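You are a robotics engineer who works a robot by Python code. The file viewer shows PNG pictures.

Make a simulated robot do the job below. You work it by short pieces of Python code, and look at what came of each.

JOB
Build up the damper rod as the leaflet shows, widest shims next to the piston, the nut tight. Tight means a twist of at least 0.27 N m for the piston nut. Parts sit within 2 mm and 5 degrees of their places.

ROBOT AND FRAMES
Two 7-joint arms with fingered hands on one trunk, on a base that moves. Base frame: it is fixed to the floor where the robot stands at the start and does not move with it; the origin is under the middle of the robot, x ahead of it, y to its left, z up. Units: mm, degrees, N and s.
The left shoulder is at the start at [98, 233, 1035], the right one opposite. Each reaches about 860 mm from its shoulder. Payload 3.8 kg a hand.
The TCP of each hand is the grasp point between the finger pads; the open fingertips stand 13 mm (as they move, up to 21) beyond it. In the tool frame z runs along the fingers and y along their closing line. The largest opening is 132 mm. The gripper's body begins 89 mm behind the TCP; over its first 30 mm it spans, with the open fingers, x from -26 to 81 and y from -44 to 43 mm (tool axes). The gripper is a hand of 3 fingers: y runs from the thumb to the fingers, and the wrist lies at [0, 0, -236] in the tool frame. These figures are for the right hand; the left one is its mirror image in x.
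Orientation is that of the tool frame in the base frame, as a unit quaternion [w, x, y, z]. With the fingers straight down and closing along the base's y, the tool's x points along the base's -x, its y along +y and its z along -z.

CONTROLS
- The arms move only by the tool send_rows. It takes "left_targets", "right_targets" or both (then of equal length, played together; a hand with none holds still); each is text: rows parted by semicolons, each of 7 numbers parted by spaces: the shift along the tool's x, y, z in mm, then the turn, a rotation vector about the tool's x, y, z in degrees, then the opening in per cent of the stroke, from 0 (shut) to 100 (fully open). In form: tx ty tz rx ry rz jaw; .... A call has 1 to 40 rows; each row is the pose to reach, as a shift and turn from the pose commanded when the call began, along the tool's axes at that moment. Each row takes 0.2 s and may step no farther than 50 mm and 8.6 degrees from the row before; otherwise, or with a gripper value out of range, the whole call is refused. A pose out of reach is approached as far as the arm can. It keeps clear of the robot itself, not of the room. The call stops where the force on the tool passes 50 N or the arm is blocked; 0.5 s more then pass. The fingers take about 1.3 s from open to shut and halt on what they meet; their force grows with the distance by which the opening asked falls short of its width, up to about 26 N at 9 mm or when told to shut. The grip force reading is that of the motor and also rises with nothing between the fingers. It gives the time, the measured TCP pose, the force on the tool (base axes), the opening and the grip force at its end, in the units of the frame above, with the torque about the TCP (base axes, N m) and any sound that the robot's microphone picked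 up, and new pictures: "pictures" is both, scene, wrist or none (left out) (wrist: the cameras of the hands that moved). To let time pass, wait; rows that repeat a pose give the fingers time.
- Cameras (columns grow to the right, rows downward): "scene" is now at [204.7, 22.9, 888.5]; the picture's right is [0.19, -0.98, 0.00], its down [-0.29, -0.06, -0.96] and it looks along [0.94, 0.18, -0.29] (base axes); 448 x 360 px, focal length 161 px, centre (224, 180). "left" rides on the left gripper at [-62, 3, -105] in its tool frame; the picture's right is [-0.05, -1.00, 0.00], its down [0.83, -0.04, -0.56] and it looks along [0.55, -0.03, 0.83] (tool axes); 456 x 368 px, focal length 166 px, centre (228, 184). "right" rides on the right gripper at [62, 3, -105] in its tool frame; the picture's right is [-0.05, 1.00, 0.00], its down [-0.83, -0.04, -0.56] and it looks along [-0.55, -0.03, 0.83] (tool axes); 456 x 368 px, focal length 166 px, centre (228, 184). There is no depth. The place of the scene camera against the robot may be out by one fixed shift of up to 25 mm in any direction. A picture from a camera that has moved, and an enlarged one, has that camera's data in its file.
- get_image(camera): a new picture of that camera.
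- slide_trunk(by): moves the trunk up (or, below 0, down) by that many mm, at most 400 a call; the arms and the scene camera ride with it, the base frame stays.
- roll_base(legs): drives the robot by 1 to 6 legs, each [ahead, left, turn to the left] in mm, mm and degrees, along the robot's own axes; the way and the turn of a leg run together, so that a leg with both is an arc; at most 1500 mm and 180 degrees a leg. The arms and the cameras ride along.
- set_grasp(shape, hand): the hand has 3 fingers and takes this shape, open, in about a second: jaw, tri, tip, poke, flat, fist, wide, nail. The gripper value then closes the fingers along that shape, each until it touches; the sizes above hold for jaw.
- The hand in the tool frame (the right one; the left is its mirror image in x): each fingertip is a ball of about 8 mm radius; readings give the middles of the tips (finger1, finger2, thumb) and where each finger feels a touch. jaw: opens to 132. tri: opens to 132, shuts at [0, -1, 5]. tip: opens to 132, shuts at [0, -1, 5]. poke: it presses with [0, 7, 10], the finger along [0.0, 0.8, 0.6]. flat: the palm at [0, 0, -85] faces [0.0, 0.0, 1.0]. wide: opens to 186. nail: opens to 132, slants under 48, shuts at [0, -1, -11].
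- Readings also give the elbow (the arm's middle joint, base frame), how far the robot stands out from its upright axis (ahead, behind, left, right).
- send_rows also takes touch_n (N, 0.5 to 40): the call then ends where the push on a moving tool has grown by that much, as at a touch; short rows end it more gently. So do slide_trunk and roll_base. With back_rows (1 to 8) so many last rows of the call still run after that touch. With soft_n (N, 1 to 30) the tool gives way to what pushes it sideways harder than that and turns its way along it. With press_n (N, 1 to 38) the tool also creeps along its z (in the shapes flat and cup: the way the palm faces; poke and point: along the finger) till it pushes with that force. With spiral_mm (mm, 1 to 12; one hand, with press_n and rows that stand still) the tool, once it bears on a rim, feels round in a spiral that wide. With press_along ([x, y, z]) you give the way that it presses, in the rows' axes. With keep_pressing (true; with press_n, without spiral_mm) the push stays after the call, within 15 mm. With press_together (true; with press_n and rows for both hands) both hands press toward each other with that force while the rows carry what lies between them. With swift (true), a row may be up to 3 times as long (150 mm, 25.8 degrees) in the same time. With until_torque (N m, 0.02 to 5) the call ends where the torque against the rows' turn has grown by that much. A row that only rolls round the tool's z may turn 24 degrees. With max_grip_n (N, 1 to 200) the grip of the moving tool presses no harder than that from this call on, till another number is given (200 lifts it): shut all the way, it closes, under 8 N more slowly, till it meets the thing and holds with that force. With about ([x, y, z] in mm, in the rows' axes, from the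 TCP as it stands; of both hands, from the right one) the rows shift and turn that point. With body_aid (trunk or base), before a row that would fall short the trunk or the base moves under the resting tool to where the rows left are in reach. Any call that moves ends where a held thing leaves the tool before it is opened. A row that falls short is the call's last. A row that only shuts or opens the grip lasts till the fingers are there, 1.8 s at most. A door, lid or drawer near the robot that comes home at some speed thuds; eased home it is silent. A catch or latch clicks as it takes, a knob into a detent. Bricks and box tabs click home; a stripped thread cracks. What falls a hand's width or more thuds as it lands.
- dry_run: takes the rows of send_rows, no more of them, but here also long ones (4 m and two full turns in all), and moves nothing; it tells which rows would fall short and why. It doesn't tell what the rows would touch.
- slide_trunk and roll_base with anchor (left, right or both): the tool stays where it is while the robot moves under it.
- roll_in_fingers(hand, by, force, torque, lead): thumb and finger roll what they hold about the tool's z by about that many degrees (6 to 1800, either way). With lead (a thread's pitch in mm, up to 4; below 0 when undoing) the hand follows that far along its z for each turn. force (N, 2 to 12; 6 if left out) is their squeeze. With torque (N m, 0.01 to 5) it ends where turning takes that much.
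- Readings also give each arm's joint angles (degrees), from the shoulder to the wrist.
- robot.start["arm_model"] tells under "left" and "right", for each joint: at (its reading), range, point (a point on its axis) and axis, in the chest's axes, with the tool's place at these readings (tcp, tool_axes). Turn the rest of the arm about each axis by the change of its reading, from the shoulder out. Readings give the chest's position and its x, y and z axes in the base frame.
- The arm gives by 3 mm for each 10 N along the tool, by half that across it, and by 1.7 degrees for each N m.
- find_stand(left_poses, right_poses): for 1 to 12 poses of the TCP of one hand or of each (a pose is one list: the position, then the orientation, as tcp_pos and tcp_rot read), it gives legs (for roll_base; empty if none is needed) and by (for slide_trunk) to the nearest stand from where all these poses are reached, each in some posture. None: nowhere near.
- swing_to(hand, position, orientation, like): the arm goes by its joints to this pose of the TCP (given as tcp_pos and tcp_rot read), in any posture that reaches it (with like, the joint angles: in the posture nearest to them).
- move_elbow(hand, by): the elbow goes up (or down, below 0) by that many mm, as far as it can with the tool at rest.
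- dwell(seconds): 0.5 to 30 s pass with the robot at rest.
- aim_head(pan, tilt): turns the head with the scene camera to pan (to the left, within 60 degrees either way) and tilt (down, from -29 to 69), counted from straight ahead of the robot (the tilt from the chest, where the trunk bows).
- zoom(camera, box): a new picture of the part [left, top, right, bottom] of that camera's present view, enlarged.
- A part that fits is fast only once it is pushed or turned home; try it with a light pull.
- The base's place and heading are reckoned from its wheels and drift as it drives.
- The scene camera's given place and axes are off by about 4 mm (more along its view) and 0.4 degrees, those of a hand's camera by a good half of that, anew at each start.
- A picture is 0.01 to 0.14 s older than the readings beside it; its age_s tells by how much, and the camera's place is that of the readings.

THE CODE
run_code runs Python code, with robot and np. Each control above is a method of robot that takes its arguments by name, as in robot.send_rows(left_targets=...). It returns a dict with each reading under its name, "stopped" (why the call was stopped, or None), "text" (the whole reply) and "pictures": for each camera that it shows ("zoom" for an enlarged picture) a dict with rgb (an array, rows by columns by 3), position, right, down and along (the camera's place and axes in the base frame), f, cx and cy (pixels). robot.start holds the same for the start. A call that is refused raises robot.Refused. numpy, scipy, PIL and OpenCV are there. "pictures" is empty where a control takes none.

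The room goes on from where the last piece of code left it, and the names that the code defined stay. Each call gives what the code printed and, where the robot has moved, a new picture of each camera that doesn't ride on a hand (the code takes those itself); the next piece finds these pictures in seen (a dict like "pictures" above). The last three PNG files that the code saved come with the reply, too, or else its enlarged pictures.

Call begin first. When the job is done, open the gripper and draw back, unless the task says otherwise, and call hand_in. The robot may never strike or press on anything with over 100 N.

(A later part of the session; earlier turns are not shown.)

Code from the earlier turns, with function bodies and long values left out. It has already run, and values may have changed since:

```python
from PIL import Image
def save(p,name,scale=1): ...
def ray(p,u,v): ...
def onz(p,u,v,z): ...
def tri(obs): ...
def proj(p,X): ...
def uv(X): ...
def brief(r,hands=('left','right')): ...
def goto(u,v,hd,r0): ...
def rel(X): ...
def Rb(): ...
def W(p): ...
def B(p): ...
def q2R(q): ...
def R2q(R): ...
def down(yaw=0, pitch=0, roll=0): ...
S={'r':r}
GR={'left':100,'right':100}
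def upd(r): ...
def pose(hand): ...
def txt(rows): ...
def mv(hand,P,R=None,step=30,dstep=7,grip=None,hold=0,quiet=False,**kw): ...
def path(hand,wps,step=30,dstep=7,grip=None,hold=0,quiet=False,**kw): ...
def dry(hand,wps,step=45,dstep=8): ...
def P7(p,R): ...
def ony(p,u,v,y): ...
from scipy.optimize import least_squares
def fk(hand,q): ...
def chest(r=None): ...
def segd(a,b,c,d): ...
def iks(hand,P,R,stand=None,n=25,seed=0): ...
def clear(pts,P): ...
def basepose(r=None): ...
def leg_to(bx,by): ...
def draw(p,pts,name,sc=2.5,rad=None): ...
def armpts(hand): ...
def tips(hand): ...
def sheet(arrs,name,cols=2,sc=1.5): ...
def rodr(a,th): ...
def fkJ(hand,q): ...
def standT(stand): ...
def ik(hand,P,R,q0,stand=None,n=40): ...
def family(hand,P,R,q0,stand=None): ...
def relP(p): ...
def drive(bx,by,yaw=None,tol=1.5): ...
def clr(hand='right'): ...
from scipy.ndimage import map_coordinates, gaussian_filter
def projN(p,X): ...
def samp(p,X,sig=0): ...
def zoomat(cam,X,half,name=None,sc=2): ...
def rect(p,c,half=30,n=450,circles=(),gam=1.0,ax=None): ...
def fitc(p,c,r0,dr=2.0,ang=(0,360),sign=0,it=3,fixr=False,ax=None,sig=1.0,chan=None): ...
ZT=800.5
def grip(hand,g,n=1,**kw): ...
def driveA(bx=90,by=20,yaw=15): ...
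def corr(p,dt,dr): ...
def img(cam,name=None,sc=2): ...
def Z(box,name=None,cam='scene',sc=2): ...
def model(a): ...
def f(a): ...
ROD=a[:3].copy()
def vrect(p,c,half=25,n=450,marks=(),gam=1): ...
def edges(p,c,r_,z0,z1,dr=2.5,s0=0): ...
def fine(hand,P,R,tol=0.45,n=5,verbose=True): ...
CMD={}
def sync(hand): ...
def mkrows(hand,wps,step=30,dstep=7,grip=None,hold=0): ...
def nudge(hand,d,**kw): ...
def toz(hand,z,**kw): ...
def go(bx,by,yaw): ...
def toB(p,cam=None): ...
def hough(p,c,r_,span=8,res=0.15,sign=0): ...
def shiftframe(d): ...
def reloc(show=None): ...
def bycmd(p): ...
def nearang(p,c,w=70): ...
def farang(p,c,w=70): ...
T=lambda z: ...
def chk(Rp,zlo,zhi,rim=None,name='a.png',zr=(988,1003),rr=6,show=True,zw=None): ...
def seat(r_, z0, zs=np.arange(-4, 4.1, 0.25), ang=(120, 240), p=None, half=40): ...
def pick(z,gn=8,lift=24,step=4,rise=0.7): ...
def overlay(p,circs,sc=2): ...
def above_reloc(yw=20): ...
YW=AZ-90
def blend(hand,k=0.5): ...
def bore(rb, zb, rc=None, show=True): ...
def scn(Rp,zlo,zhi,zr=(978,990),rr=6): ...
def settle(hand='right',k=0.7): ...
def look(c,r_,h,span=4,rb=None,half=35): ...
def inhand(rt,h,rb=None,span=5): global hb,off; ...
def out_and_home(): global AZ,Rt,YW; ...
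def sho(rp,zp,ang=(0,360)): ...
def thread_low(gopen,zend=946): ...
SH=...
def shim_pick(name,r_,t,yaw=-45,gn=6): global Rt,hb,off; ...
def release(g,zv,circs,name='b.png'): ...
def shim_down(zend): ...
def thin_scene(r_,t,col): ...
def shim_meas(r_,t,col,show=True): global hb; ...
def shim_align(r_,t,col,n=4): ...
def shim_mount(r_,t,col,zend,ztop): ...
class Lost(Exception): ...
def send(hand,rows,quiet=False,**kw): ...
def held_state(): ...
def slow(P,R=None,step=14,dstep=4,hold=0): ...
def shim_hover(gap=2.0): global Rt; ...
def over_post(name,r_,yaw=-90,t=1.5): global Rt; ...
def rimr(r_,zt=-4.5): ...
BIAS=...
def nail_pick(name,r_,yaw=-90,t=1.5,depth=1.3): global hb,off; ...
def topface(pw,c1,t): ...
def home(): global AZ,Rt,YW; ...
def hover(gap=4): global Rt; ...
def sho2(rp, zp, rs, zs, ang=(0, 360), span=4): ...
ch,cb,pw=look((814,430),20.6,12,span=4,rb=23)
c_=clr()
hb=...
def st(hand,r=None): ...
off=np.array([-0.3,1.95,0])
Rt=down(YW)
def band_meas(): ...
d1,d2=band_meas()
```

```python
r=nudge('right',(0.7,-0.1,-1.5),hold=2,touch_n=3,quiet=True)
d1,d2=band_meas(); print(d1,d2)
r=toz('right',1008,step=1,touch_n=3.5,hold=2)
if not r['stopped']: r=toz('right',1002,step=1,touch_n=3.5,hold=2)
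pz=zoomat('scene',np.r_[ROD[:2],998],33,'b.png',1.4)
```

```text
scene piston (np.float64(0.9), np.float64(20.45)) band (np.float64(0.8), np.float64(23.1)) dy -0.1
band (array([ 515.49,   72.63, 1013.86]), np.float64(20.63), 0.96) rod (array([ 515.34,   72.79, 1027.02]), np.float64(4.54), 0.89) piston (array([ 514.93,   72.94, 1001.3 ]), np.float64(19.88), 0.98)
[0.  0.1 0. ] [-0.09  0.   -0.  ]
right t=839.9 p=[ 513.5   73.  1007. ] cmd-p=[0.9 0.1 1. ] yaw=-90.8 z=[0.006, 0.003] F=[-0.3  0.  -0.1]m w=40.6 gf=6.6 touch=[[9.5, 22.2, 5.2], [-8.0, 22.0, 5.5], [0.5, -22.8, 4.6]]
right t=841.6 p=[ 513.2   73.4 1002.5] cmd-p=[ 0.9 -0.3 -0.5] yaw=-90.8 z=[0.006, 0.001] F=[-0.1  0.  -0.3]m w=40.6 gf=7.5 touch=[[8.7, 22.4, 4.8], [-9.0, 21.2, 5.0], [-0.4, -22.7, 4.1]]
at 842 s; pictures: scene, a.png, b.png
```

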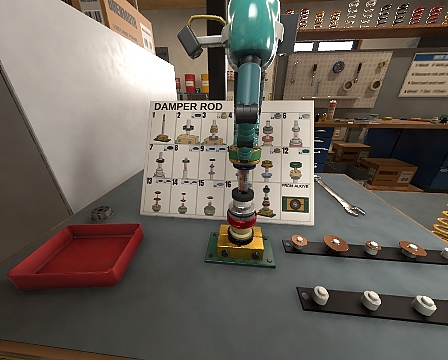

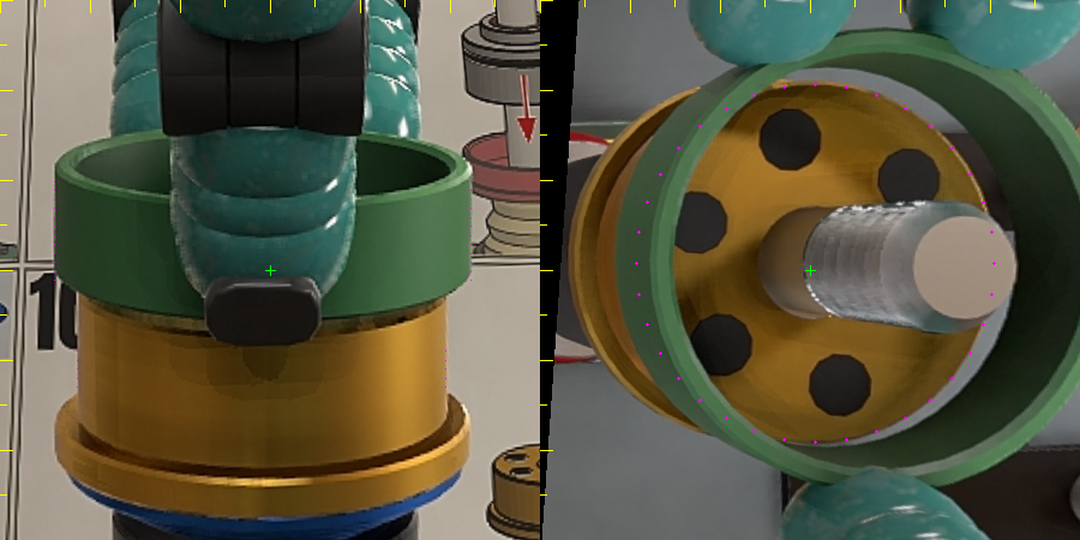

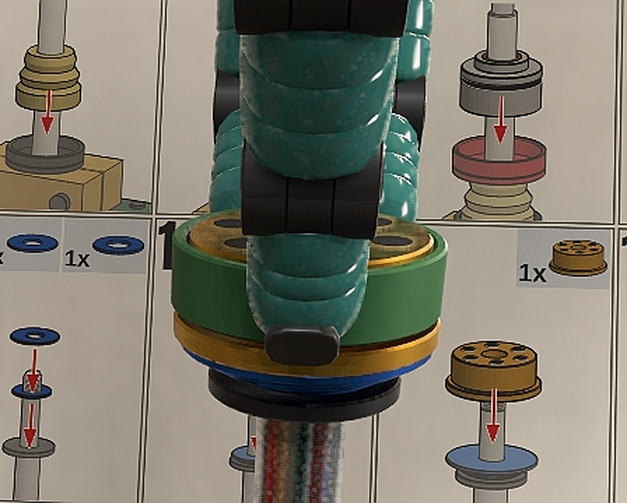

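```python
r=nudge('right',(0,0,-0.8),hold=1,quiet=True)
pz=release(43,995,[(23.2,987),(23.2,999)])
r=mv('right',(500,-40,1075),down(-70),quiet=True)
r=upd(robot.set_grasp(shape='nail',hand='right')); GR['right']=100
r=grip('right',35,3,quiet=True)
ZR=(1010,1020)
ok=nail_pick('c1',20); print(ok)
```

```text
found (array([ 535.32, -105.62,  821.  ]), np.float64(19.95), 1.0)
right t=860.6 p=[ 535.9 -106.3  818.9] cmd-p=[0.1 0.7 0. ] yaw=-90.1 z=[-0.001, -0.004] F=[ 0.  -0.3  1.2]m w=24.1 gf=0.1 touch=[[8.8, 15.1, -2.6], [-7.6, 15.1, -2.3], [0.2, -21.0, -3.2]]
 rim 19.67 0.96 bore 6.22 0.73 tool [ 1.1  -0.62 -4.5 ] z 818.9
 rim 20.09 0.99 bore 6.49 0.92 tool [-0.39 -0.54 -4.5 ] z 815.8
 below top by 2.09
 rim 19.89 1.0 bore 6.29 0.73 tool [ 0.27 -0.56 -4.5 ] z 817.0
 below top by 1.1
right t=866.5 p=[ 535.8 -105.6  818. ] cmd-p=[ 0.5  0.3 -1. ] yaw=-90.1 z=[-0.001, -0.004] F=[ 0.2 -0.   0.6]m w=30.6 gf=4.3 touch=[[7.1, 18.4, -3.0], [-7.5, 17.8, -3.3], [-0.2, -21.2, -3.4]]
[[12.0, 23.1, -11.3], [-12.0, 22.5, -11.0], [0.2, -26.1, -11.9]]
 rim 19.78 0.87 bore 6.35 0.88 tool [ 0.4  -0.15 -4.5 ] z 817.4
right t=870.6 p=[ 535.2 -105.9  818.8] cmd-p=[0.6 0.3 0.7] yaw=-90.1 z=[-0.001, -0.004] F=[ 0.1 -0.1 -0.2]m w=29.7 gf=4.7 touch=[[6.7, 18.2, -2.9], [-7.6, 17.7, -3.3], [0.2, -21.6, -2.0]]
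right t=872.2 p=[ 534.8 -105.5  829.3] cmd-p=[ 0.9 -0.1  0.2] yaw=-90.1 z=[-0.001, -0.004] F=[-0.1  0.1  0. ]m w=29.6 gf=4.9 touch=[[7.0, 18.2, -3.1], [-6.9, 17.5, -3.0], [-0.2, -21.6, -2.7]]
 rim 20.33 0.84 bore 6.03 0.98 tool [ 0.34 -0.32 -4.5 ] z 829.4
False
at 872 s; pictures: scene, b.png, a.png
```

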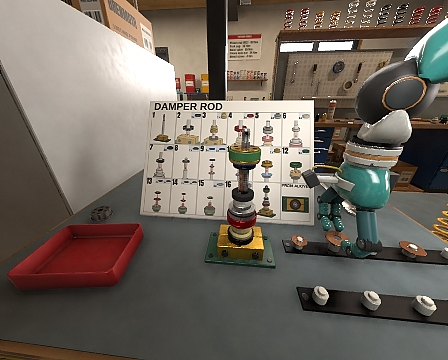

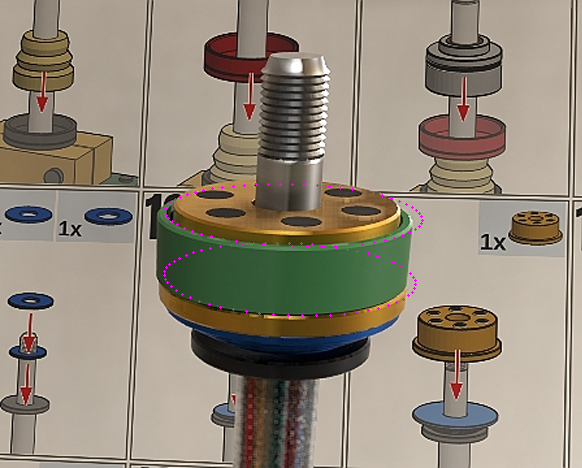

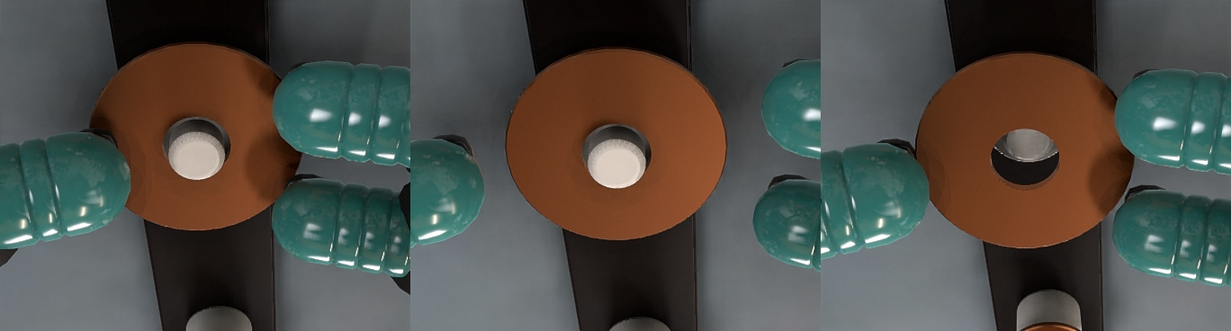

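```python
def steady(r_,sec=3):
    a,_,_=rimr(r_); r=upd(robot.dwell(seconds=sec)); st('right'); b,_,_=rimr(r_)
    tc=r.get('right_touch') or [None]
    return abs(a[1]-b[1])<0.12 and np.linalg.norm(a[0]-b[0])<0.25 and all(q is not None for q in tc)
def shim_align(r_,t,col,n=5):
    for i in range(n):
        dx_,dy_,dyw_,ims,gap=shim_meas(r_,t,col,show=False); sheet(list(ims),'a.png',2,1)
        if dy_ is None or np.linalg.norm(dy_-dyw_)>1.4: print('cameras disagree'); return False
        d=dx_+0.6*dy_+0.4*dyw_
        if np.linalg.norm(d)<0.55: return True
        if np.linalg.norm(d)>4.5: return False
        if i==n-1: return np.linalg.norm(d)<0.8
        nudge('right',d*(0.9 if i==0 else 0.6)+[0,0,min(0,2.5-gap)],hold=2,quiet=True)
def shim_hover(gap=2.0):
    global Rt
    P=CMD['right'][0]
    slow(np.r_[P[:2],P[2]+40])
    slow((min(max(P[0],430),520),min(P[1],-30),1050),down(-80))
    Rt=down(YW)
    slow(T(1048)+BIAS,Rt,hold=2); settle(); settle()
    r=mv('right',T(1027+hb+gap+2)+BIAS,Rt,step=6,hold=2,touch_n=2.5)
if steady(20):
    shim_hover(); ok=shim_align(20,1.5,'copper'); print(ok)
```

```text
rim 20.32 0.84 bore 6.03 0.98 tool [ 0.34 -0.31 -4.5 ] z 829.4
right t=875.2 p=[ 534.8 -105.5  829.3] cmd-p=[ 0.6 -0.1  0.1] yaw=-90.1 z=[-0.001, -0.004] F=[-0.   0.1 -0.2]m w=29.9 gf=5.0 touch=[[7.4, 18.1, -3.5], [-7.1, 18.3, -2.3], [0.3, -21.2, -2.4]]
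 rim 19.93 0.96 bore 6.1 0.97 tool [ 0.4  -0.31 -4.5 ] z 829.4
at 875 s; pictures: scene, 1103_zoom.png, 1106_zoom.png
```

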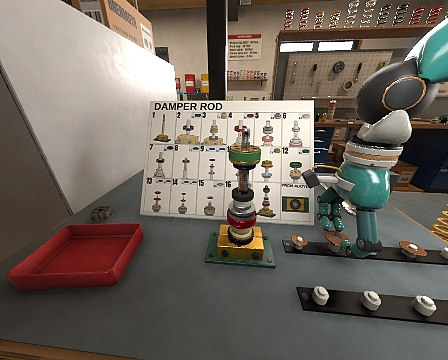

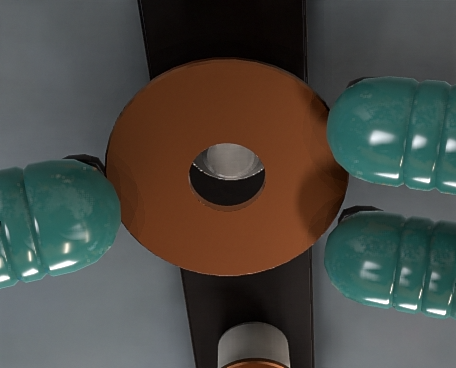

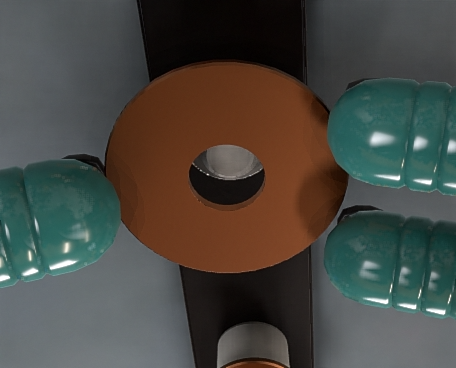

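```python
r=toz('right',818.0,step=2,touch_n=2.5,hold=2)
r=grip('right',35.5,4)
ca,_,pwa=rimr(20)
r=nudge('right',(0,0,-1.5),hold=3,quiet=True)
for i in range(3):
    c2,_,pwb=rimr(20); dzz=(c2[1]/19.67-1)*98; print(' below top by',round(dzz,2))
    if abs(dzz-1.9)<0.3 or i==2: break
    r=nudge('right',(0,0,np.clip(dzz-1.9,-1,1)*0.7),hold=3,quiet=True)
r=grip('right',0,4,max_grip_n=5); print(r['right_fingertips'])
def shape_(r_):
    # centre and the two half-axes of the held disc's outline (tool x, tool y), to see any rocking
    P,Rr=CMD['right']; pw=bycmd(zoomat('right',P+[0,0,4.5],30))
    c=fitc(pw,hough(pw,P+[0,0,4.5],r_,4),r_,0.8,ang=[farang(pw,P,40),nearang(pw,P,40)])
    out=[]
    for f_ in (farang,nearang):
        th=np.radians(np.arange(*f_(pw,P,14),2.)); rs=np.arange(r_-2,r_+2,0.04)
        v=np.sqrt(samp(pw,c[0]+np.stack([np.cos(th),np.sin(th),0*th],1)[:,None,:]*rs[None,:,None],0.8)+4)
        g=np.linalg.norm(np.gradient(gaussian_filter(v,(0,2,0)),axis=1),axis=2).mean(0); out.append(rs[g.argmax()])
    print(' outline along x',round(sum(out)/2,2),'tool',Rr.T@(c[0]-P)); return sum(out)/2,Rr.T@(c[0]-P),pw
r=nudge('right',(0,0,2.5),step=1.3,hold=1); ims=[]
for i in range(3):
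    r=upd(robot.dwell(seconds=2)); st('right'); ims.append(shape_(20)[2]['rgb'])
sheet(ims,'a.png',3,0.9)
```

```text
right t=877.0 p=[ 535.7 -106.1  818.5] cmd-p=[-0.3  0.5 -0.5] yaw=-90.1 z=[-0.001, -0.004] F=[ 0.  -0.3 -0.1]m w=29.9 gf=5.1 touch=[[7.2, 18.9, -3.5], [-6.9, 18.3, -2.5], [0.3, -20.9, -3.2]]
right t=878.6 p=[ 535.8 -106.2  818.7] cmd-p=[-0.3  0.4 -0.5] yaw=-90.1 z=[-0.001, -0.004] F=[-0.1 -0.1 -0.1]m w=47.6 gf=0.1 touch=None
 rim 19.69 1.0 bore 6.15 0.93 tool [ 1.06 -0.44 -4.5 ] z 818.4
 rim 20.0 1.0 bore 6.26 0.87 tool [ 0.19 -0.49 -4.5 ] z 817.1
 below top by 1.64
right t=881.3 p=[ 535.1 -106.   817.5] cmd-p=[ 0.4  0.  -0.4] yaw=-90.1 z=[-0.001, -0.004] F=[ 0.2 -0.2  0. ]m w=30.4 gf=4.9 touch=[[7.8, 17.9, -2.6], [-7.8, 17.5, -3.8], [-0.9, -20.9, -3.0]]
[[11.7, 23.2, -10.7], [-11.5, 22.1, -11.2], [0.4, -25.7, -12.2]]
right t=882.0 p=[ 535.6 -105.9  817.8] cmd-p=[-0.3 -0.   2. ] yaw=-90.1 z=[-0.001, -0.004] F=[-0.3 -0.1  0.1] w=30.4 gf=4.9 touch=[[7.0, 17.7, -2.4], [-6.6, 18.2, -3.8], [-1.0, -21.4, -2.4]]
right t=884.0 p=[ 535.5 -106.   817.7] cmd-p=[-0.1  0.1  1.3] yaw=-90.1 z=[-0.001, -0.004] F=[-0.1  0.1 -0. ]m w=30.4 gf=4.9 touch=[[7.3, 17.7, -3.7], [-7.3, 18.2, -3.3], [-0.5, -21.4, -3.3]]
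 outline along x 20.06 tool [ 0.01 -0.2  -4.5 ]
right t=886.0 p=[ 535.6 -106.   817.7] cmd-p=[-0.2  0.1  1.3] yaw=-90.1 z=[-0.001, -0.004] F=[-0.  -0.1 -0. ]m w=30.4 gf=4.9 touch=[[7.5, 17.7, -3.0], [-7.2, 18.3, -2.9], [-0.9, -20.7, -3.1]]
 outline along x 20.08 tool [ 0.01 -0.19 -4.5 ]
right t=888.0 p=[ 535.6 -106.   817.7] cmd-p=[-0.2  0.1  1.3] yaw=-90.1 z=[-0.001, -0.004] F=[-0.1 -0.  -0.3]m w=30.4 gf=5.1 touch=[[7.0, 17.7, -2.3], [-6.7, 18.6, -2.5], [-1.3, -20.8, -2.4]]
 outline along x 20.08 tool [ 0.02 -0.19 -4.5 ]
at 888 s; pictures: scene, a.png
```

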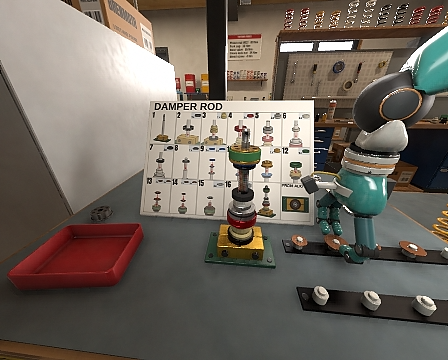

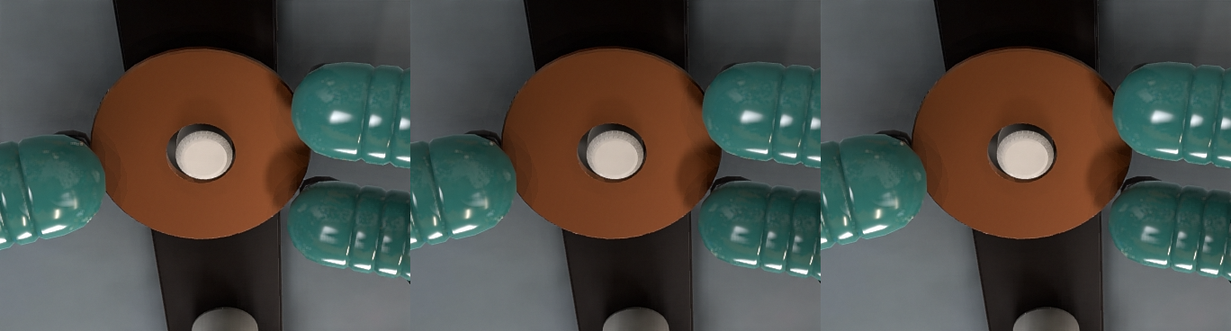

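```python
def steady(r_,n=3,sec=1.5):
    v=[]
    for i in range(n):
        r=upd(robot.dwell(seconds=sec)); a,o,pw=shape_(r_); v.append(a)
    st('right'); tc=r.get('right_touch') or [None]
    return np.ptp(v)<0.1 and all(q is not None for q in tc),o
r=nudge('right',(0,0,3),step=1.5,hold=1,quiet=True)
ok,o=steady(20,2)
if ok:
    r=nudge('right',(0,0,8),step=2,hold=2,touch_n=4,quiet=True)
    ok,o=steady(20,2)
print(ok)
if ok:
    off=np.array([o[0]-0.5,o[1],0]); hb=-2.8
    shim_hover(); ok=shim_align(20,1.5,'copper'); print(ok)
```

```text
outline along x 20.06 tool [-0.   -0.14 -4.5 ]
 outline along x 20.06 tool [-0.01 -0.14 -4.5 ]
right t=891.8 p=[ 534.1 -106.4  822.2] cmd-p=[ 0.8  0.3 -0.1] yaw=-90.1 z=[-0.001, -0.004] F=[0.2 0.1 0. ]m w=30.4 gf=4.4 touch=[[7.5, 18.1, -3.0], [-7.0, 17.6, -2.8], [-0.7, -21.1, -3.2]]
 outline along x 20.24 tool [ 0.03 -0.12 -4.5 ]
 outline along x 20.24 tool [ 0.03 -0.11 -4.5 ]
right t=896.2 p=[ 534.9 -106.4  829. ] cmd-p=[0.  0.3 0.7] yaw=-90.0 z=[-0.005, 0.005] F=[-0.1 -0.  -0. ]m w=30.4 gf=4.8 touch=[[6.7, 17.2, -3.3], [-7.1, 18.0, -3.0], [-0.9, -20.9, -2.5]]
True
right t=906.7 p=[ 518.1   75.1 1027.9] cmd-p=[-2.5 -2.2  0.3] yaw=-90.8 z=[0.002, -0.002] F=[-0.5 -0.  -0.2]m w=29.6 gf=4.6 touch=[[7.4, 17.8, -2.0], [-6.5, 18.4, -2.5], [-0.8, -19.7, -4.3]]
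 scene r 23.75 rod 0.78 5.38 scene dy None dz -0.6 | wrist: fore 2.61 dy 2.12 fit 0.92 11.5 gap 3.9
cameras disagree
False
at 907 s; pictures: scene, a.png
```

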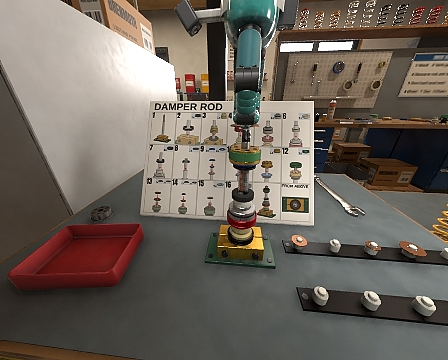

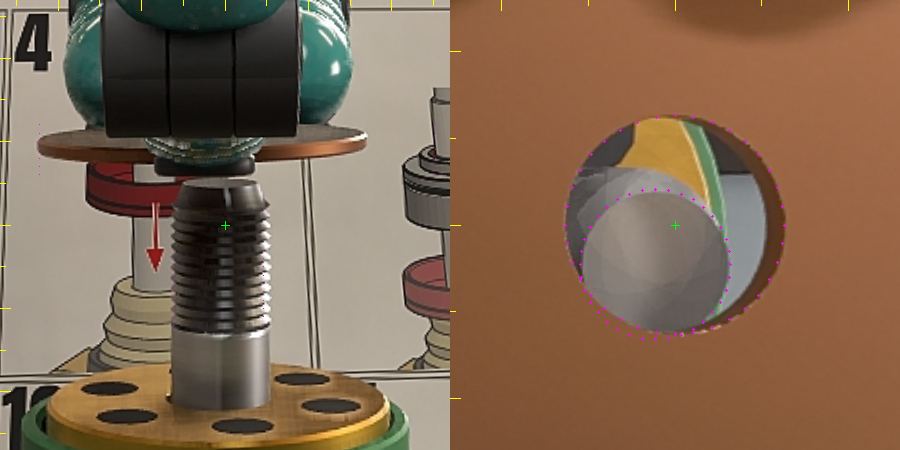

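```python
def thin_scene(r_,t,col):
    from scipy.ndimage import binary_opening
    P,Rr=CMD['right']; zc=P[2]-hb+t/2
    pz=zoomat('scene',np.r_[ROD[:2],1018],36)
    e0=edges(pz,ROD,5.7,ZR[0],ZR[1]); el=e0[2]
    ss=np.arange(-r_-6,r_+6,0.05); zs=np.arange(zc-2.5,zc+5,0.1)
    X=np.r_[ROD[:2],0]+ss[None,:,None]*el+zs[:,None,None]*np.array([0,0,1.])
    v=samp(pz,X,0.6); R_,G_,B_=v[...,0],v[...,1],v[...,2]
    if col=='copper': m=(R_-G_>0.27*R_)&(R_-B_>0.38*R_)&(G_>0.36*R_)&(R_>35)
    else: m=(R_>0.88*G_)&(v.sum(2)>120)&(np.abs(ss)<15)[None,:]&(zs>zc-1.5)[:,None]
    m=binary_opening(m,np.ones((5,5)))
    if not m.any(): return None,0,el,vrect(pz,np.r_[ROD[:2],1022],27)[0]
    J=np.where(m.any(0))[0]; j0,j1=J[0],J[-1]
    zz=0.5*(zs[m[:,j0:j0+8].any(1)].mean()+zs[m[:,j1-8:j1+1].any(1)].mean())
    sc,rr_=(ss[j0]+ss[j1])/2,(ss[j1]-ss[j0])/2
    a1=vrect(pz,np.r_[ROD[:2],1022],27,marks=[(e0[0]+sg*e0[1],*ZR) for sg in(1,-1)]+[(sc+sg*rr_,zz-3,zz+3.1) for sg in (1,-1)])[0]
    print(f' scene r {rr_:.2f} rod {e0[0]} {e0[1]}',end=' ')
    return (round(sc-e0[0],2) if abs(rr_-r_)<0.9 else None),zz-zc,el,a1
def shim_align(r_,t,col,n=5):
    for i in range(n):
        dx_,dy_,dyw_,ims,gap=shim_meas(r_,t,col,show=False); sheet(list(ims),'a.png',2,1)
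        if dy_ is None: dy_=dyw_
        if np.linalg.norm(dy_-dyw_)>1.4: print('cameras disagree'); return False
        d=dx_+0.6*dy_+0.4*dyw_
        if np.linalg.norm(d)<0.55: return True
        if np.linalg.norm(d)>4.5: return False
        if i==n-1: return np.linalg.norm(d)<0.8
        nudge('right',d*(0.9 if i==0 else 0.6)+[0,0,min(0,2.5-gap)],hold=2,quiet=True)
ok=shim_align(20,1.5,'copper'); print(ok)
```

```text
scene r 19.18 rod 0.9 5.25 scene dy 1.73 dz -0.2 | wrist: fore 2.53 dy 2.04 fit 0.91 11.4 gap 3.6
 scene r 19.33 rod 0.85 5.3 scene dy -0.07 dz -0.5 | wrist: fore 0.32 dy 0.00 fit 0.82 11.9 gap 2.5
True
at 908 s; pictures: scene, a.png
```

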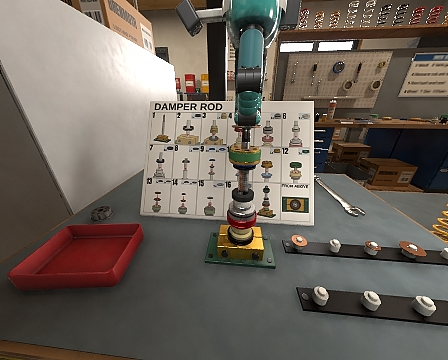

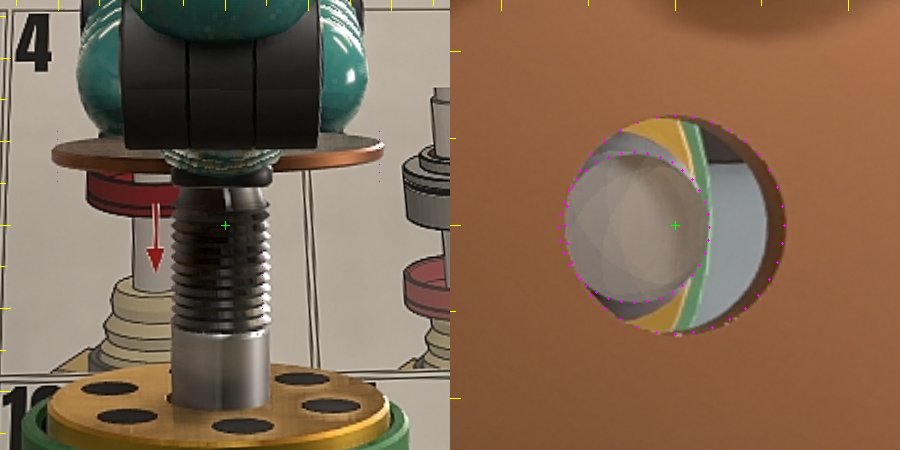

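```python
def nail_pick(name,r_,yaw=-90,t=1.5,depth=1.8):
    global off,hb
    c,pw0=over_post(name,r_,yaw)
    if abs(c[1]-r_)>0.8 or c[2]<0.6: sheet([rect(pw0,c[0],28,circles=[c[:2]])],'a.png',1,1); print('CHECK'); return False
    gt=max((2*r_-16)/1.32,9.5); go_=min((2*r_+8)/1.32,35.5)
    r=mv('right',np.r_[c[0][:2],824+(t-1.5)]-Rt@[0,-0.4,0],Rt,grip=gt,hold=4,step=6,quiet=True)
    r=send('right',[[0,0,0,0,0,0,GR['right']]]*16,press_n=2)
    if not r.get('right_touch'): r=send('right',[[0,0,0,0,0,0,GR['right']]]*6,press_n=2)
    if not r.get('right_touch'): print('no touch'); return False
    c1,_,pwa=rimr(r_); r0_=c1[1]
    r=nudge('right',(0,0,3),hold=1,quiet=True)
    r=grip('right',go_,4,quiet=True)
    P,Rr=CMD['right']; e=Rr.T@(c1[0]-P)-[0.6,-0.4,0]; e[2]=0
    r=nudge('right',Rr@e+[0,0,-3-depth+0.4],step=2,hold=3,quiet=True)
    for i in range(4):
        c2,_,pwb=rimr(r_); dzz=(c2[1]/r0_-1)*98; print(' below top by',round(dzz,2))
        if abs(dzz-depth)<0.4 or i==3: break
        r=nudge('right',(0,0,np.clip(dzz-depth,-1,1)*0.7),hold=3,quiet=True)
    if abs(dzz-depth)>0.7: sheet([pwa['rgb'],pwb['rgb']],'a.png',2,1); return False
    r=grip('right',0,4,max_grip_n=5); print(r['right_fingertips'])
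    tc=r.get('right_touch') or [None]
    if any(q is None for q in tc): sheet([pwa['rgb'],pwb['rgb'],rimr(r_)[2]['rgb']],'a.png',3,0.9); return False
    r=nudge('right',(0,0,3),step=1.5,hold=1,quiet=True)
    ok,o=steady(r_,3)
    if ok:
        r=nudge('right',(0,0,9),step=2,hold=2,touch_n=4,quiet=True); ok,o=steady(r_,2)
    sheet([pwa['rgb'],pwb['rgb'],shape_(r_)[2]['rgb']],'a.png',3,0.9)
    off=np.array([o[0]-0.5,o[1],0]); hb=-2.8
    return ok
ok=shim_down(1001.5); print(ok)
if ok:
    pz=release(35.5,1003,[(20,1003)])
    ok=nail_pick('c2',17); print(ok)
```

```text
right t=909.5 p=[ 514.6   73.1 1026.5] cmd-p=[-0.2 -0.5  0. ] yaw=-90.8 z=[0.002, 0.0] F=[ 0.8 -0.5 -0.8] w=30.4 gf=5.1 touch=[[7.1, 18.3, -4.7], [-8.2, 16.8, -5.1], [-0.9, -20.9, -2.6]]
  ! stopped in row 7 (right hand): the force on the tool changed by as much as was asked; the commanded pose now lies on the row's line, as far along as the tool got
False
at 909 s; pictures: scene
```

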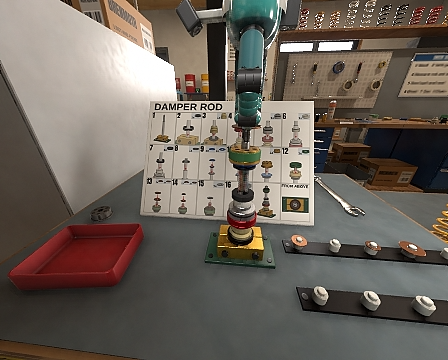

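```python
settle(k=0.8); st('right')
_=shim_meas(20,1.5,'copper')
```

```text
right t=910.0 p=[ 513.7   72.4 1029.1] cmd-p=[ 0.2  0.1 -0.5] yaw=-90.7 z=[0.004, -0.001] F=[ 0.1 -0.3 -0.1]m w=30.4 gf=4.6 touch=[[7.2, 17.5, -4.6], [-7.9, 17.2, -4.4], [-1.0, -21.0, -3.4]]
 scene r 19.55 rod 0.85 5.35 scene dy -0.5 dz 1.4 | wrist: fore -1.89 dy -0.75 fit 0.93 7.0 gap 5.8
at 910 s; pictures: scene, a.png
```

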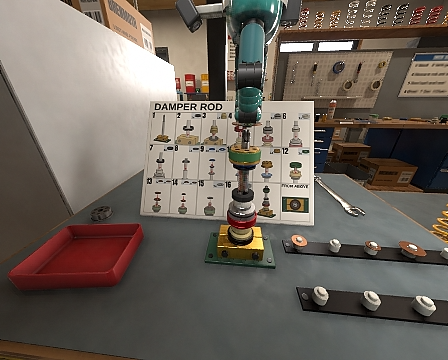

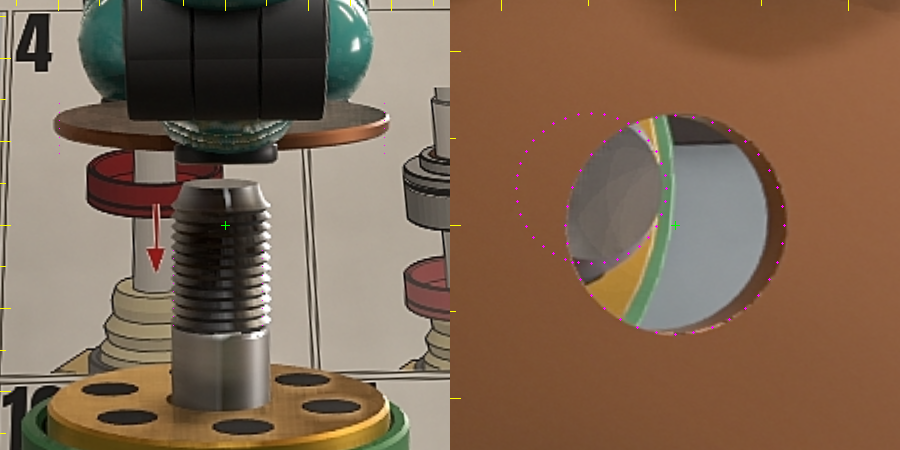

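```python
hb=-3.8
ok=shim_align(20,1.5,'copper'); print(ok)
def at_chamfer(r_,t,col):
    dx_,dy_,dyw_,ims,gap=shim_meas(r_,t,col,show=False)
    nudge('right',(0,0,-(gap+1.0)),step=1.2,hold=2,quiet=True,touch_n=2.5)
    for i in range(3):
        dx_,dy_,dyw_,ims,gap=shim_meas(r_,t,col,show=False); sheet(list(ims),'a.png',2,1)
        d=dx_+(dyw_ if dy_ is None else 0.5*(dy_+dyw_))
        if np.linalg.norm(d)<0.45: return True
        if np.linalg.norm(d)>2: return False
        if i<2: nudge('right',d*0.6,hold=2,quiet=True)
    return np.linalg.norm(d)<0.7
if ok: ok=at_chamfer(20,1.5,'copper'); print(ok)
```

```text
scene r 19.58 rod 0.83 5.33 scene dy -0.5 dz 0.4 | wrist: fore -1.89 dy -0.91 fit 0.92 7.1 gap 5.8
 scene r 19.30 rod 0.8 5.35 scene dy -0.15 dz -0.4 | wrist: fore 0.09 dy 0.00 fit 0.84 12.0 gap 2.2
True
 scene r 19.25 rod 0.8 5.35 scene dy -0.15 dz -0.4 | wrist: fore 0.09 dy 0.00 fit 0.82 12.1 gap 2.2
 scene r 19.30 rod 0.85 5.35 scene dy 0.0 dz -1.0 | wrist: fore 0.00 dy -0.24 fit 0.86 17.7 gap -1.7
True
at 912 s; pictures: scene, a.png
```

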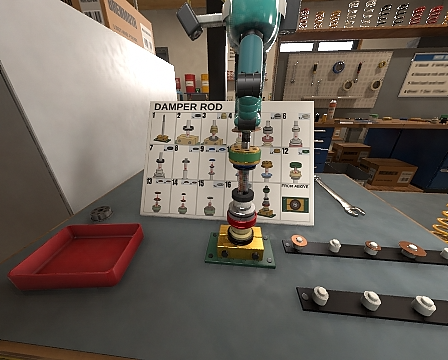

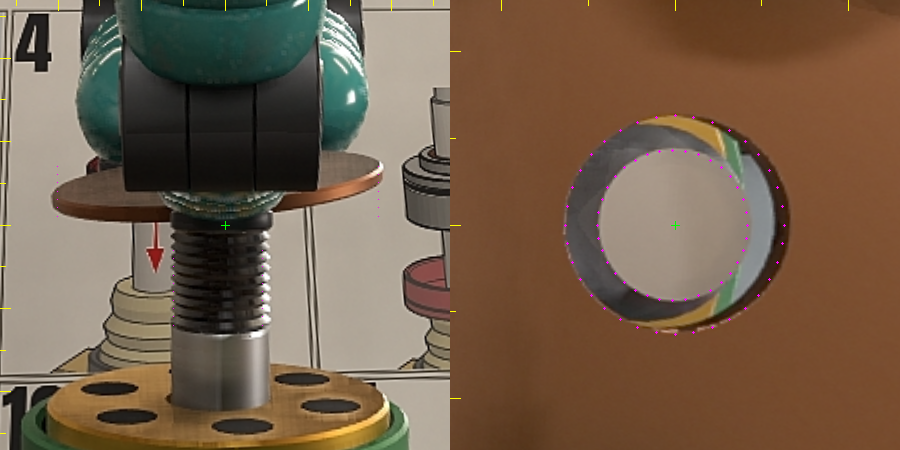

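```python
try:
    r=toz('right',1012,step=1.5,touch_n=3,hold=2)
    if not r['stopped']: r=toz('right',1002,step=2,touch_n=3,hold=2)
except Lost as e: print(e)
pz=zoomat('scene',np.r_[ROD[:2],1008],30,'b.png',1.4)
```

```text
right t=913.8 p=[ 515.6   72.9 1011.9] cmd-p=[ 0.1 -0.1  0.1] yaw=-90.8 z=[0.002, -0.002] F=[0.1 0.2 0.1]m w=29.0 gf=4.5 touch=[[7.1, 18.2, -2.8], [-8.4, 16.8, -4.3], [-1.4, -21.3, -3.5]]
right t=915.6 p=[ 516.3   72.3 1002.3] cmd-p=[-0.7  0.5 -0.3] yaw=-90.8 z=[0.002, -0.002] F=[-0.8 -0.3 -0.1]m w=29.0 gf=3.7 touch=[[7.1, 17.6, -3.3], [-8.0, 17.6, -4.7], [-0.5, -20.0, -3.2]]
at 916 s; pictures: scene, b.png
```

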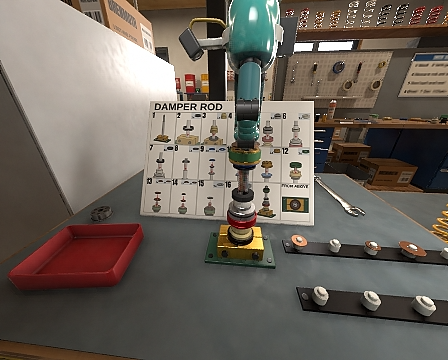

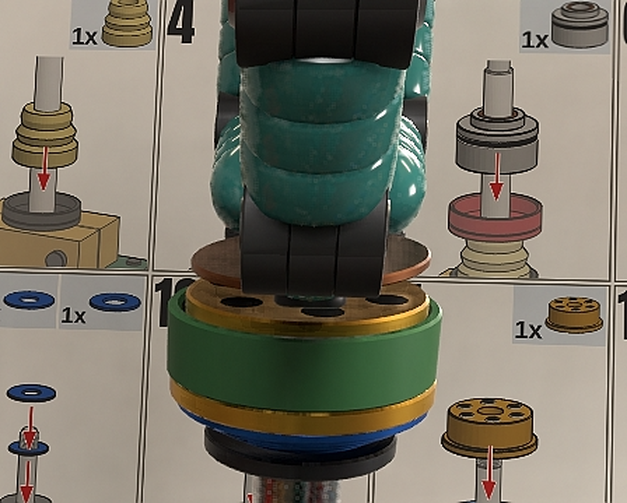

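```python
pz=release(35.5,1003,[(20,1003)])
ok=nail_pick('c2',17); print(ok)
```

```text
found (array([ 540.19, -237.79,  821.  ]), np.float64(16.92), 1.0)
right t=931.7 p=[ 541.1 -237.3  818.4] cmd-p=[-0.8 -0.6  0. ] yaw=-90.1 z=[-0.004, 0.001] F=[ 0.1 -0.2  1. ]m w=18.1 gf=0.1 touch=[[8.6, 11.6, -3.8], None, [-0.4, -18.3, -3.2]]
 rim 16.85 0.87 bore 6.2 1.0 tool [ 0.99 -0.81 -4.5 ] z 818.4
 rim 17.13 1.0 bore 6.31 1.0 tool [-0.14 -0.64 -4.5 ] z 815.6
 below top by 1.63
right t=937.6 p=[ 540.2 -237.6  815.2] cmd-p=[-0.1 -0.   0.4] yaw=-90.1 z=[-0.004, 0.001] F=[-0.  -0.   0.6]m w=22.3 gf=3.4 touch=[[8.1, 15.0, -4.2], [-7.7, 13.8, -3.8], [-0.4, -16.4, -2.6]]
[[12.0, 18.5, -11.6], [-12.3, 18.0, -11.3], [0.5, -23.3, -12.5]]
 outline along x 17.24 tool [ 0.55  0.03 -4.5 ]
 outline along x 17.24 tool [ 0.55 -0.   -4.5 ]
 outline along x 17.26 tool [ 0.55  0.01 -4.5 ]
right t=942.8 p=[ 540.1 -237.9  819.9] cmd-p=[ 0.   0.2 -0.9] yaw=-90.1 z=[-0.004, 0.001] F=[-0.2 -0.8  0.2]m w=22.1 gf=3.5 touch=[[7.8, 14.9, -3.6], [-7.9, 12.5, -3.5], [0.3, -17.5, -2.8]]
 outline along x 17.24 tool [ 0.65 -0.06 -4.5 ]
 outline along x 17.24 tool [ 0.68 -0.05 -4.5 ]
right t=947.4 p=[ 539.5 -237.4  827. ] cmd-p=[ 0.4 -0.2  0.6] yaw=-90.1 z=[-0.004, 0.001] F=[0.1 0.1 0. ]m w=22.1 gf=3.7 touch=[[8.0, 15.0, -3.7], [-8.0, 12.8, -4.2], [0.6, -17.7, -2.7]]
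 outline along x 17.24 tool [ 0.68 -0.05 -4.5 ]
True
at 947 s; pictures: scene, b.png, a.png
```

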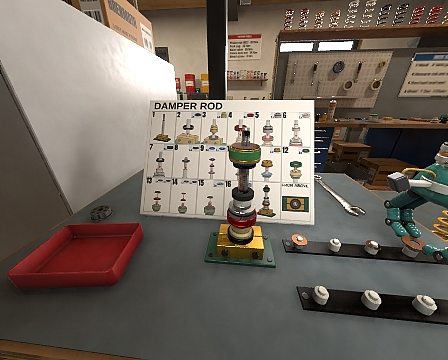

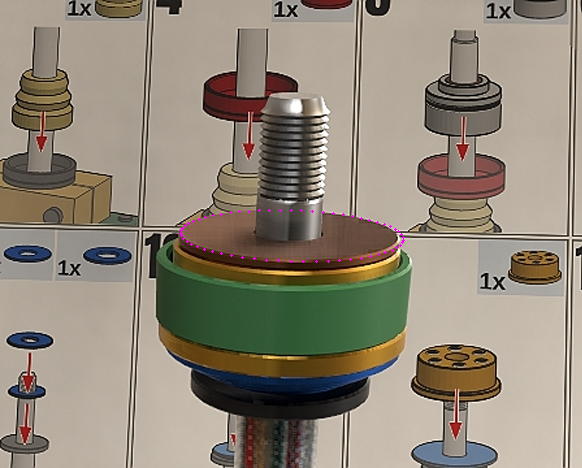

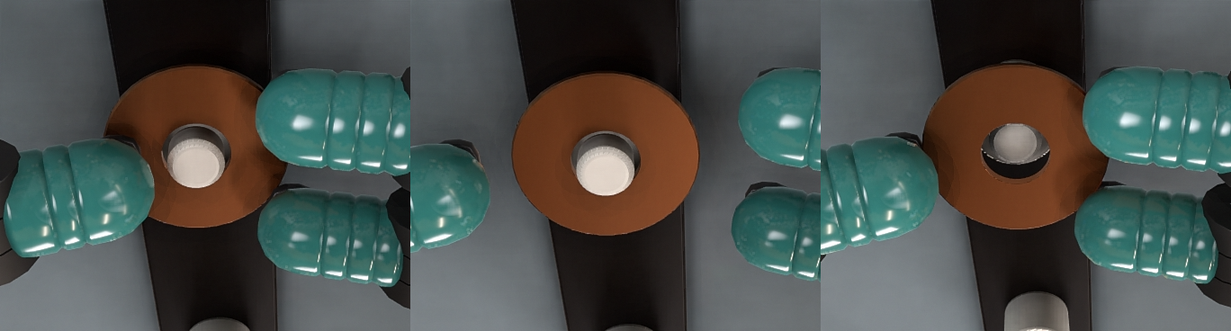

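```python
def nail_mount(r_,t,col,ztop):
    shim_hover()
    ok=shim_align(r_,t,col); print('aligned',ok)
    if ok: ok=at_chamfer(r_,t,col); print('chamfer',ok)
    Image.open('a.png').save('c.png')
    if not ok: return False
    r=toz('right',1013,step=1.5,touch_n=3,hold=2)
    if r['stopped']: return False
    r=toz('right',ztop-1.0,step=2,touch_n=3,hold=2)
    if r['stopped']: return False
    release(min((2*r_+8)/1.32,35.5),1005,[(r_,ztop)]); return True
ok=nail_mount(17,1.5,'copper',1004.7); print(ok)
```

```text
right t=960.0 p=[ 514.8   71.9 1028.6] cmd-p=[ 0.7  0.3 -0.4] yaw=-90.7 z=[-0.002, 0.002] F=[ 0.1  0.2 -0.5]m w=22.5 gf=3.4 touch=[[8.4, 14.9, -3.9], [-7.7, 13.8, -5.3], [0.4, -18.0, -3.5]]
 scene r 16.35 rod 0.33 5.78 scene dy 0.92 dz 1.7 | wrist: fore 1.19 dy 0.82 fit 0.82 9.7 gap 5.8
 scene r 16.45 rod 0.85 5.4 scene dy 0.1 dz 1.3 | wrist: fore 0.31 dy 0.32 fit 0.84 12.3 gap 2.3
aligned True
 scene r 16.40 rod 0.83 5.43 scene dy 0.12 dz 1.3 | wrist: fore 0.31 dy 0.24 fit 0.81 12.2 gap 2.3
 scene r 16.43 rod 0.85 5.35 scene dy 0.28 dz 1.5 | wrist: fore 0.24 dy -0.08 fit 0.92 17.5 gap -0.6
chamfer True
right t=963.9 p=[ 514.9   73.  1014.2] cmd-p=[ 0.  -0.7 -1.2] yaw=-90.7 z=[-0.002, 0.002] F=[-0.3 -0.8  0.5]m w=22.6 gf=3.9 touch=[[8.0, 15.8, -4.6], [-7.7, 13.5, -5.3], [0.9, -18.1, -2.7]]
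right t=965.5 p=[ 516.8   72.  1002.9] cmd-p=[-1.9  0.6  0.8] yaw=-90.7 z=[-0.004, -0.001] F=[ 0.2 -1.6  0.4]m w=22.6 gf=3.3 touch=[[7.8, 14.8, -3.4], [-7.1, 13.1, -5.1], [-0.9, -18.3, -2.6]]
True
at 969 s; pictures: scene, a.png, c.png, b.png
```

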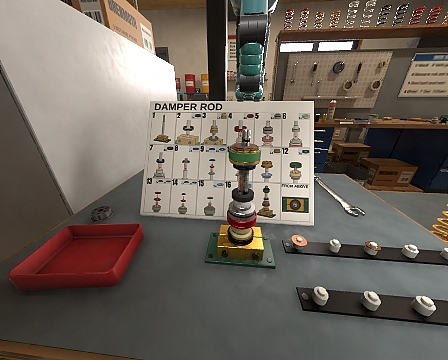

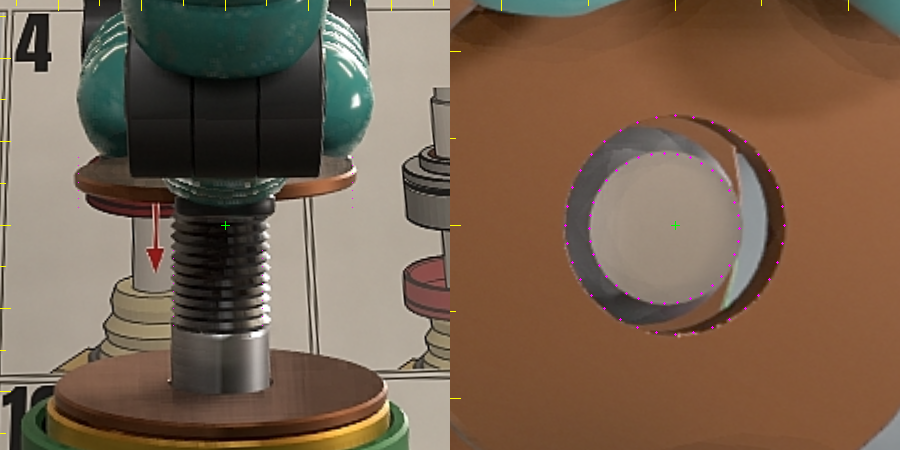

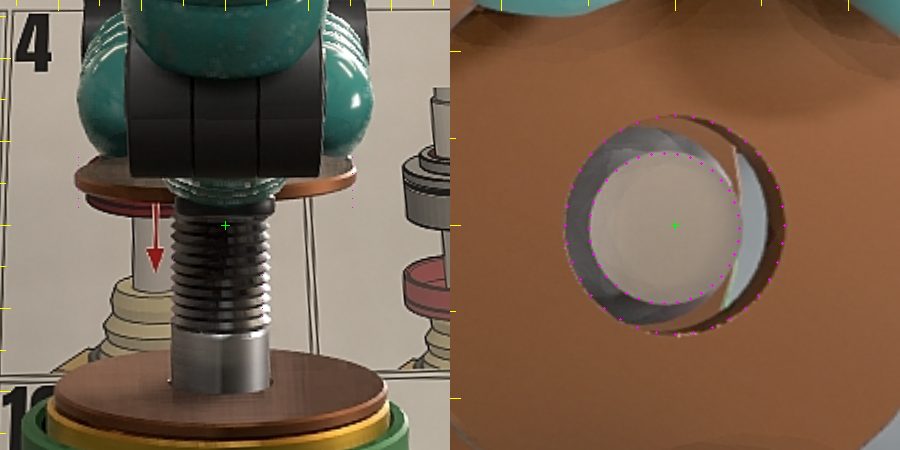

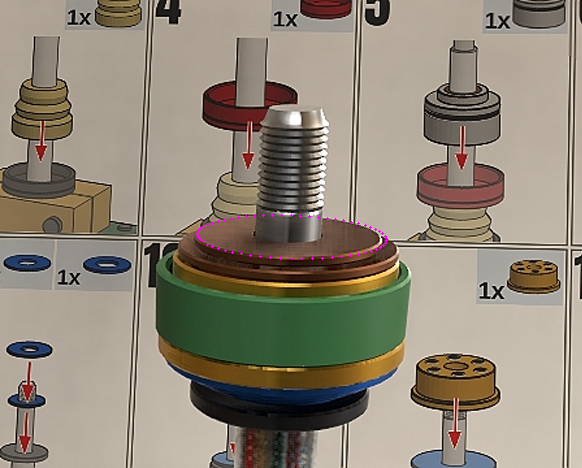

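```python
SH['c3'][:2]=(533.5,-39)
r=mv('right',(525,-60,1060),down(-25),quiet=True)
def over_post(name,r_,yaw=-90,t=1.5):
    global Rt
    c0=SH[name]; Rt=down(yaw); g=min((2*r_+8)/1.32,35)
    P=CMD['right'][0]
    if P[2]>1000: mv('right',(min(max(c0[0],440),525),min(c0[1],-60),1055),down(max(yaw,-60)),grip=g,quiet=True)
    mv('right',(c0[0],c0[1],875),Rt,grip=g,hold=3,quiet=True); settle()
    mv('right',(c0[0],c0[1],836),Rt,hold=2,quiet=True,step=10,touch_n=3); settle(k=0.5)
    pw=bycmd(zoomat('right',(c0[0],c0[1],821),30))
    c=fitc(pw,hough(pw,(c0[0],c0[1],821),r_,7),r_,1.0,ang=farang(pw,(c0[0],c0[1],821),60)); c=fitc(pw,c[0],c[1],0.5); print('found',c)
    return c,pw
ok=nail_pick('c3',14,yaw=-25); print(ok)
```

```text
found (array([533.73, -38.8 , 821.  ]), np.float64(13.9), 0.94)
right t=982.0 p=[533.2 -38.1 817. ] cmd-p=[ 1.2 -0.1  0. ] yaw=-25.1 z=[0.001, -0.001] F=[ 0.2 -0.1  0.9]m w=12.5 gf=0.1 touch=[[7.8, 9.7, -3.5], None, [0.1, -15.2, -3.1]]
 rim 13.94 0.71 bore 6.25 0.97 tool [ 0.8  -1.24 -4.5 ] z 817.0
 rim 14.21 0.81 bore 6.34 1.0 tool [-0.9  -0.31 -4.5 ] z 815.4
 below top by 1.9
right t=987.4 p=[533.3 -38.  814.9] cmd-p=[ 0.4 -0.5  0.5] yaw=-25.1 z=[0.001, -0.001] F=[-0.   0.   0.6]m w=16.1 gf=5.1 touch=[[7.4, 10.8, -4.9], [-9.1, 10.3, -5.5], [-0.3, -14.0, -4.7]]
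[[12.2, 15.4, -10.9], [-12.5, 14.7, -11.3], [-0.1, -19.5, -11.4]]
 outline along x 15.0 tool [-0.63 -0.26 -4.5 ]
 outline along x 15.0 tool [-0.62 -0.27 -4.5 ]
 outline along x 15.0 tool [-0.62 -0.27 -4.5 ]
right t=992.6 p=[532.8 -39.4 817.9] cmd-p=[0.5 0.6 0.1] yaw=-25.1 z=[0.001, -0.001] F=[ 0.  -0.  -0.2]m w=16.0 gf=5.8 touch=[[8.1, 11.3, -5.3], [-8.5, 10.3, -4.1], [0.2, -14.3, -4.1]]
 outline along x 14.18 tool [-0.63 -0.3  -4.5 ]
 outline along x 14.32 tool [-0.58 -0.29 -4.5 ]
right t=997.2 p=[534.2 -38.9 828.1] cmd-p=[-0.5  0.1 -0.6] yaw=-25.1 z=[0.001, -0.001] F=[ 0.1  0.1 -0.1]m w=15.5 gf=5.6 touch=[[7.7, 9.9, -4.7], [-8.2, 10.7, -3.8], [0.5, -13.9, -3.3]]
 outline along x 14.32 tool [-0.58 -0.3  -4.5 ]
False
at 997 s; pictures: scene, a.png
```

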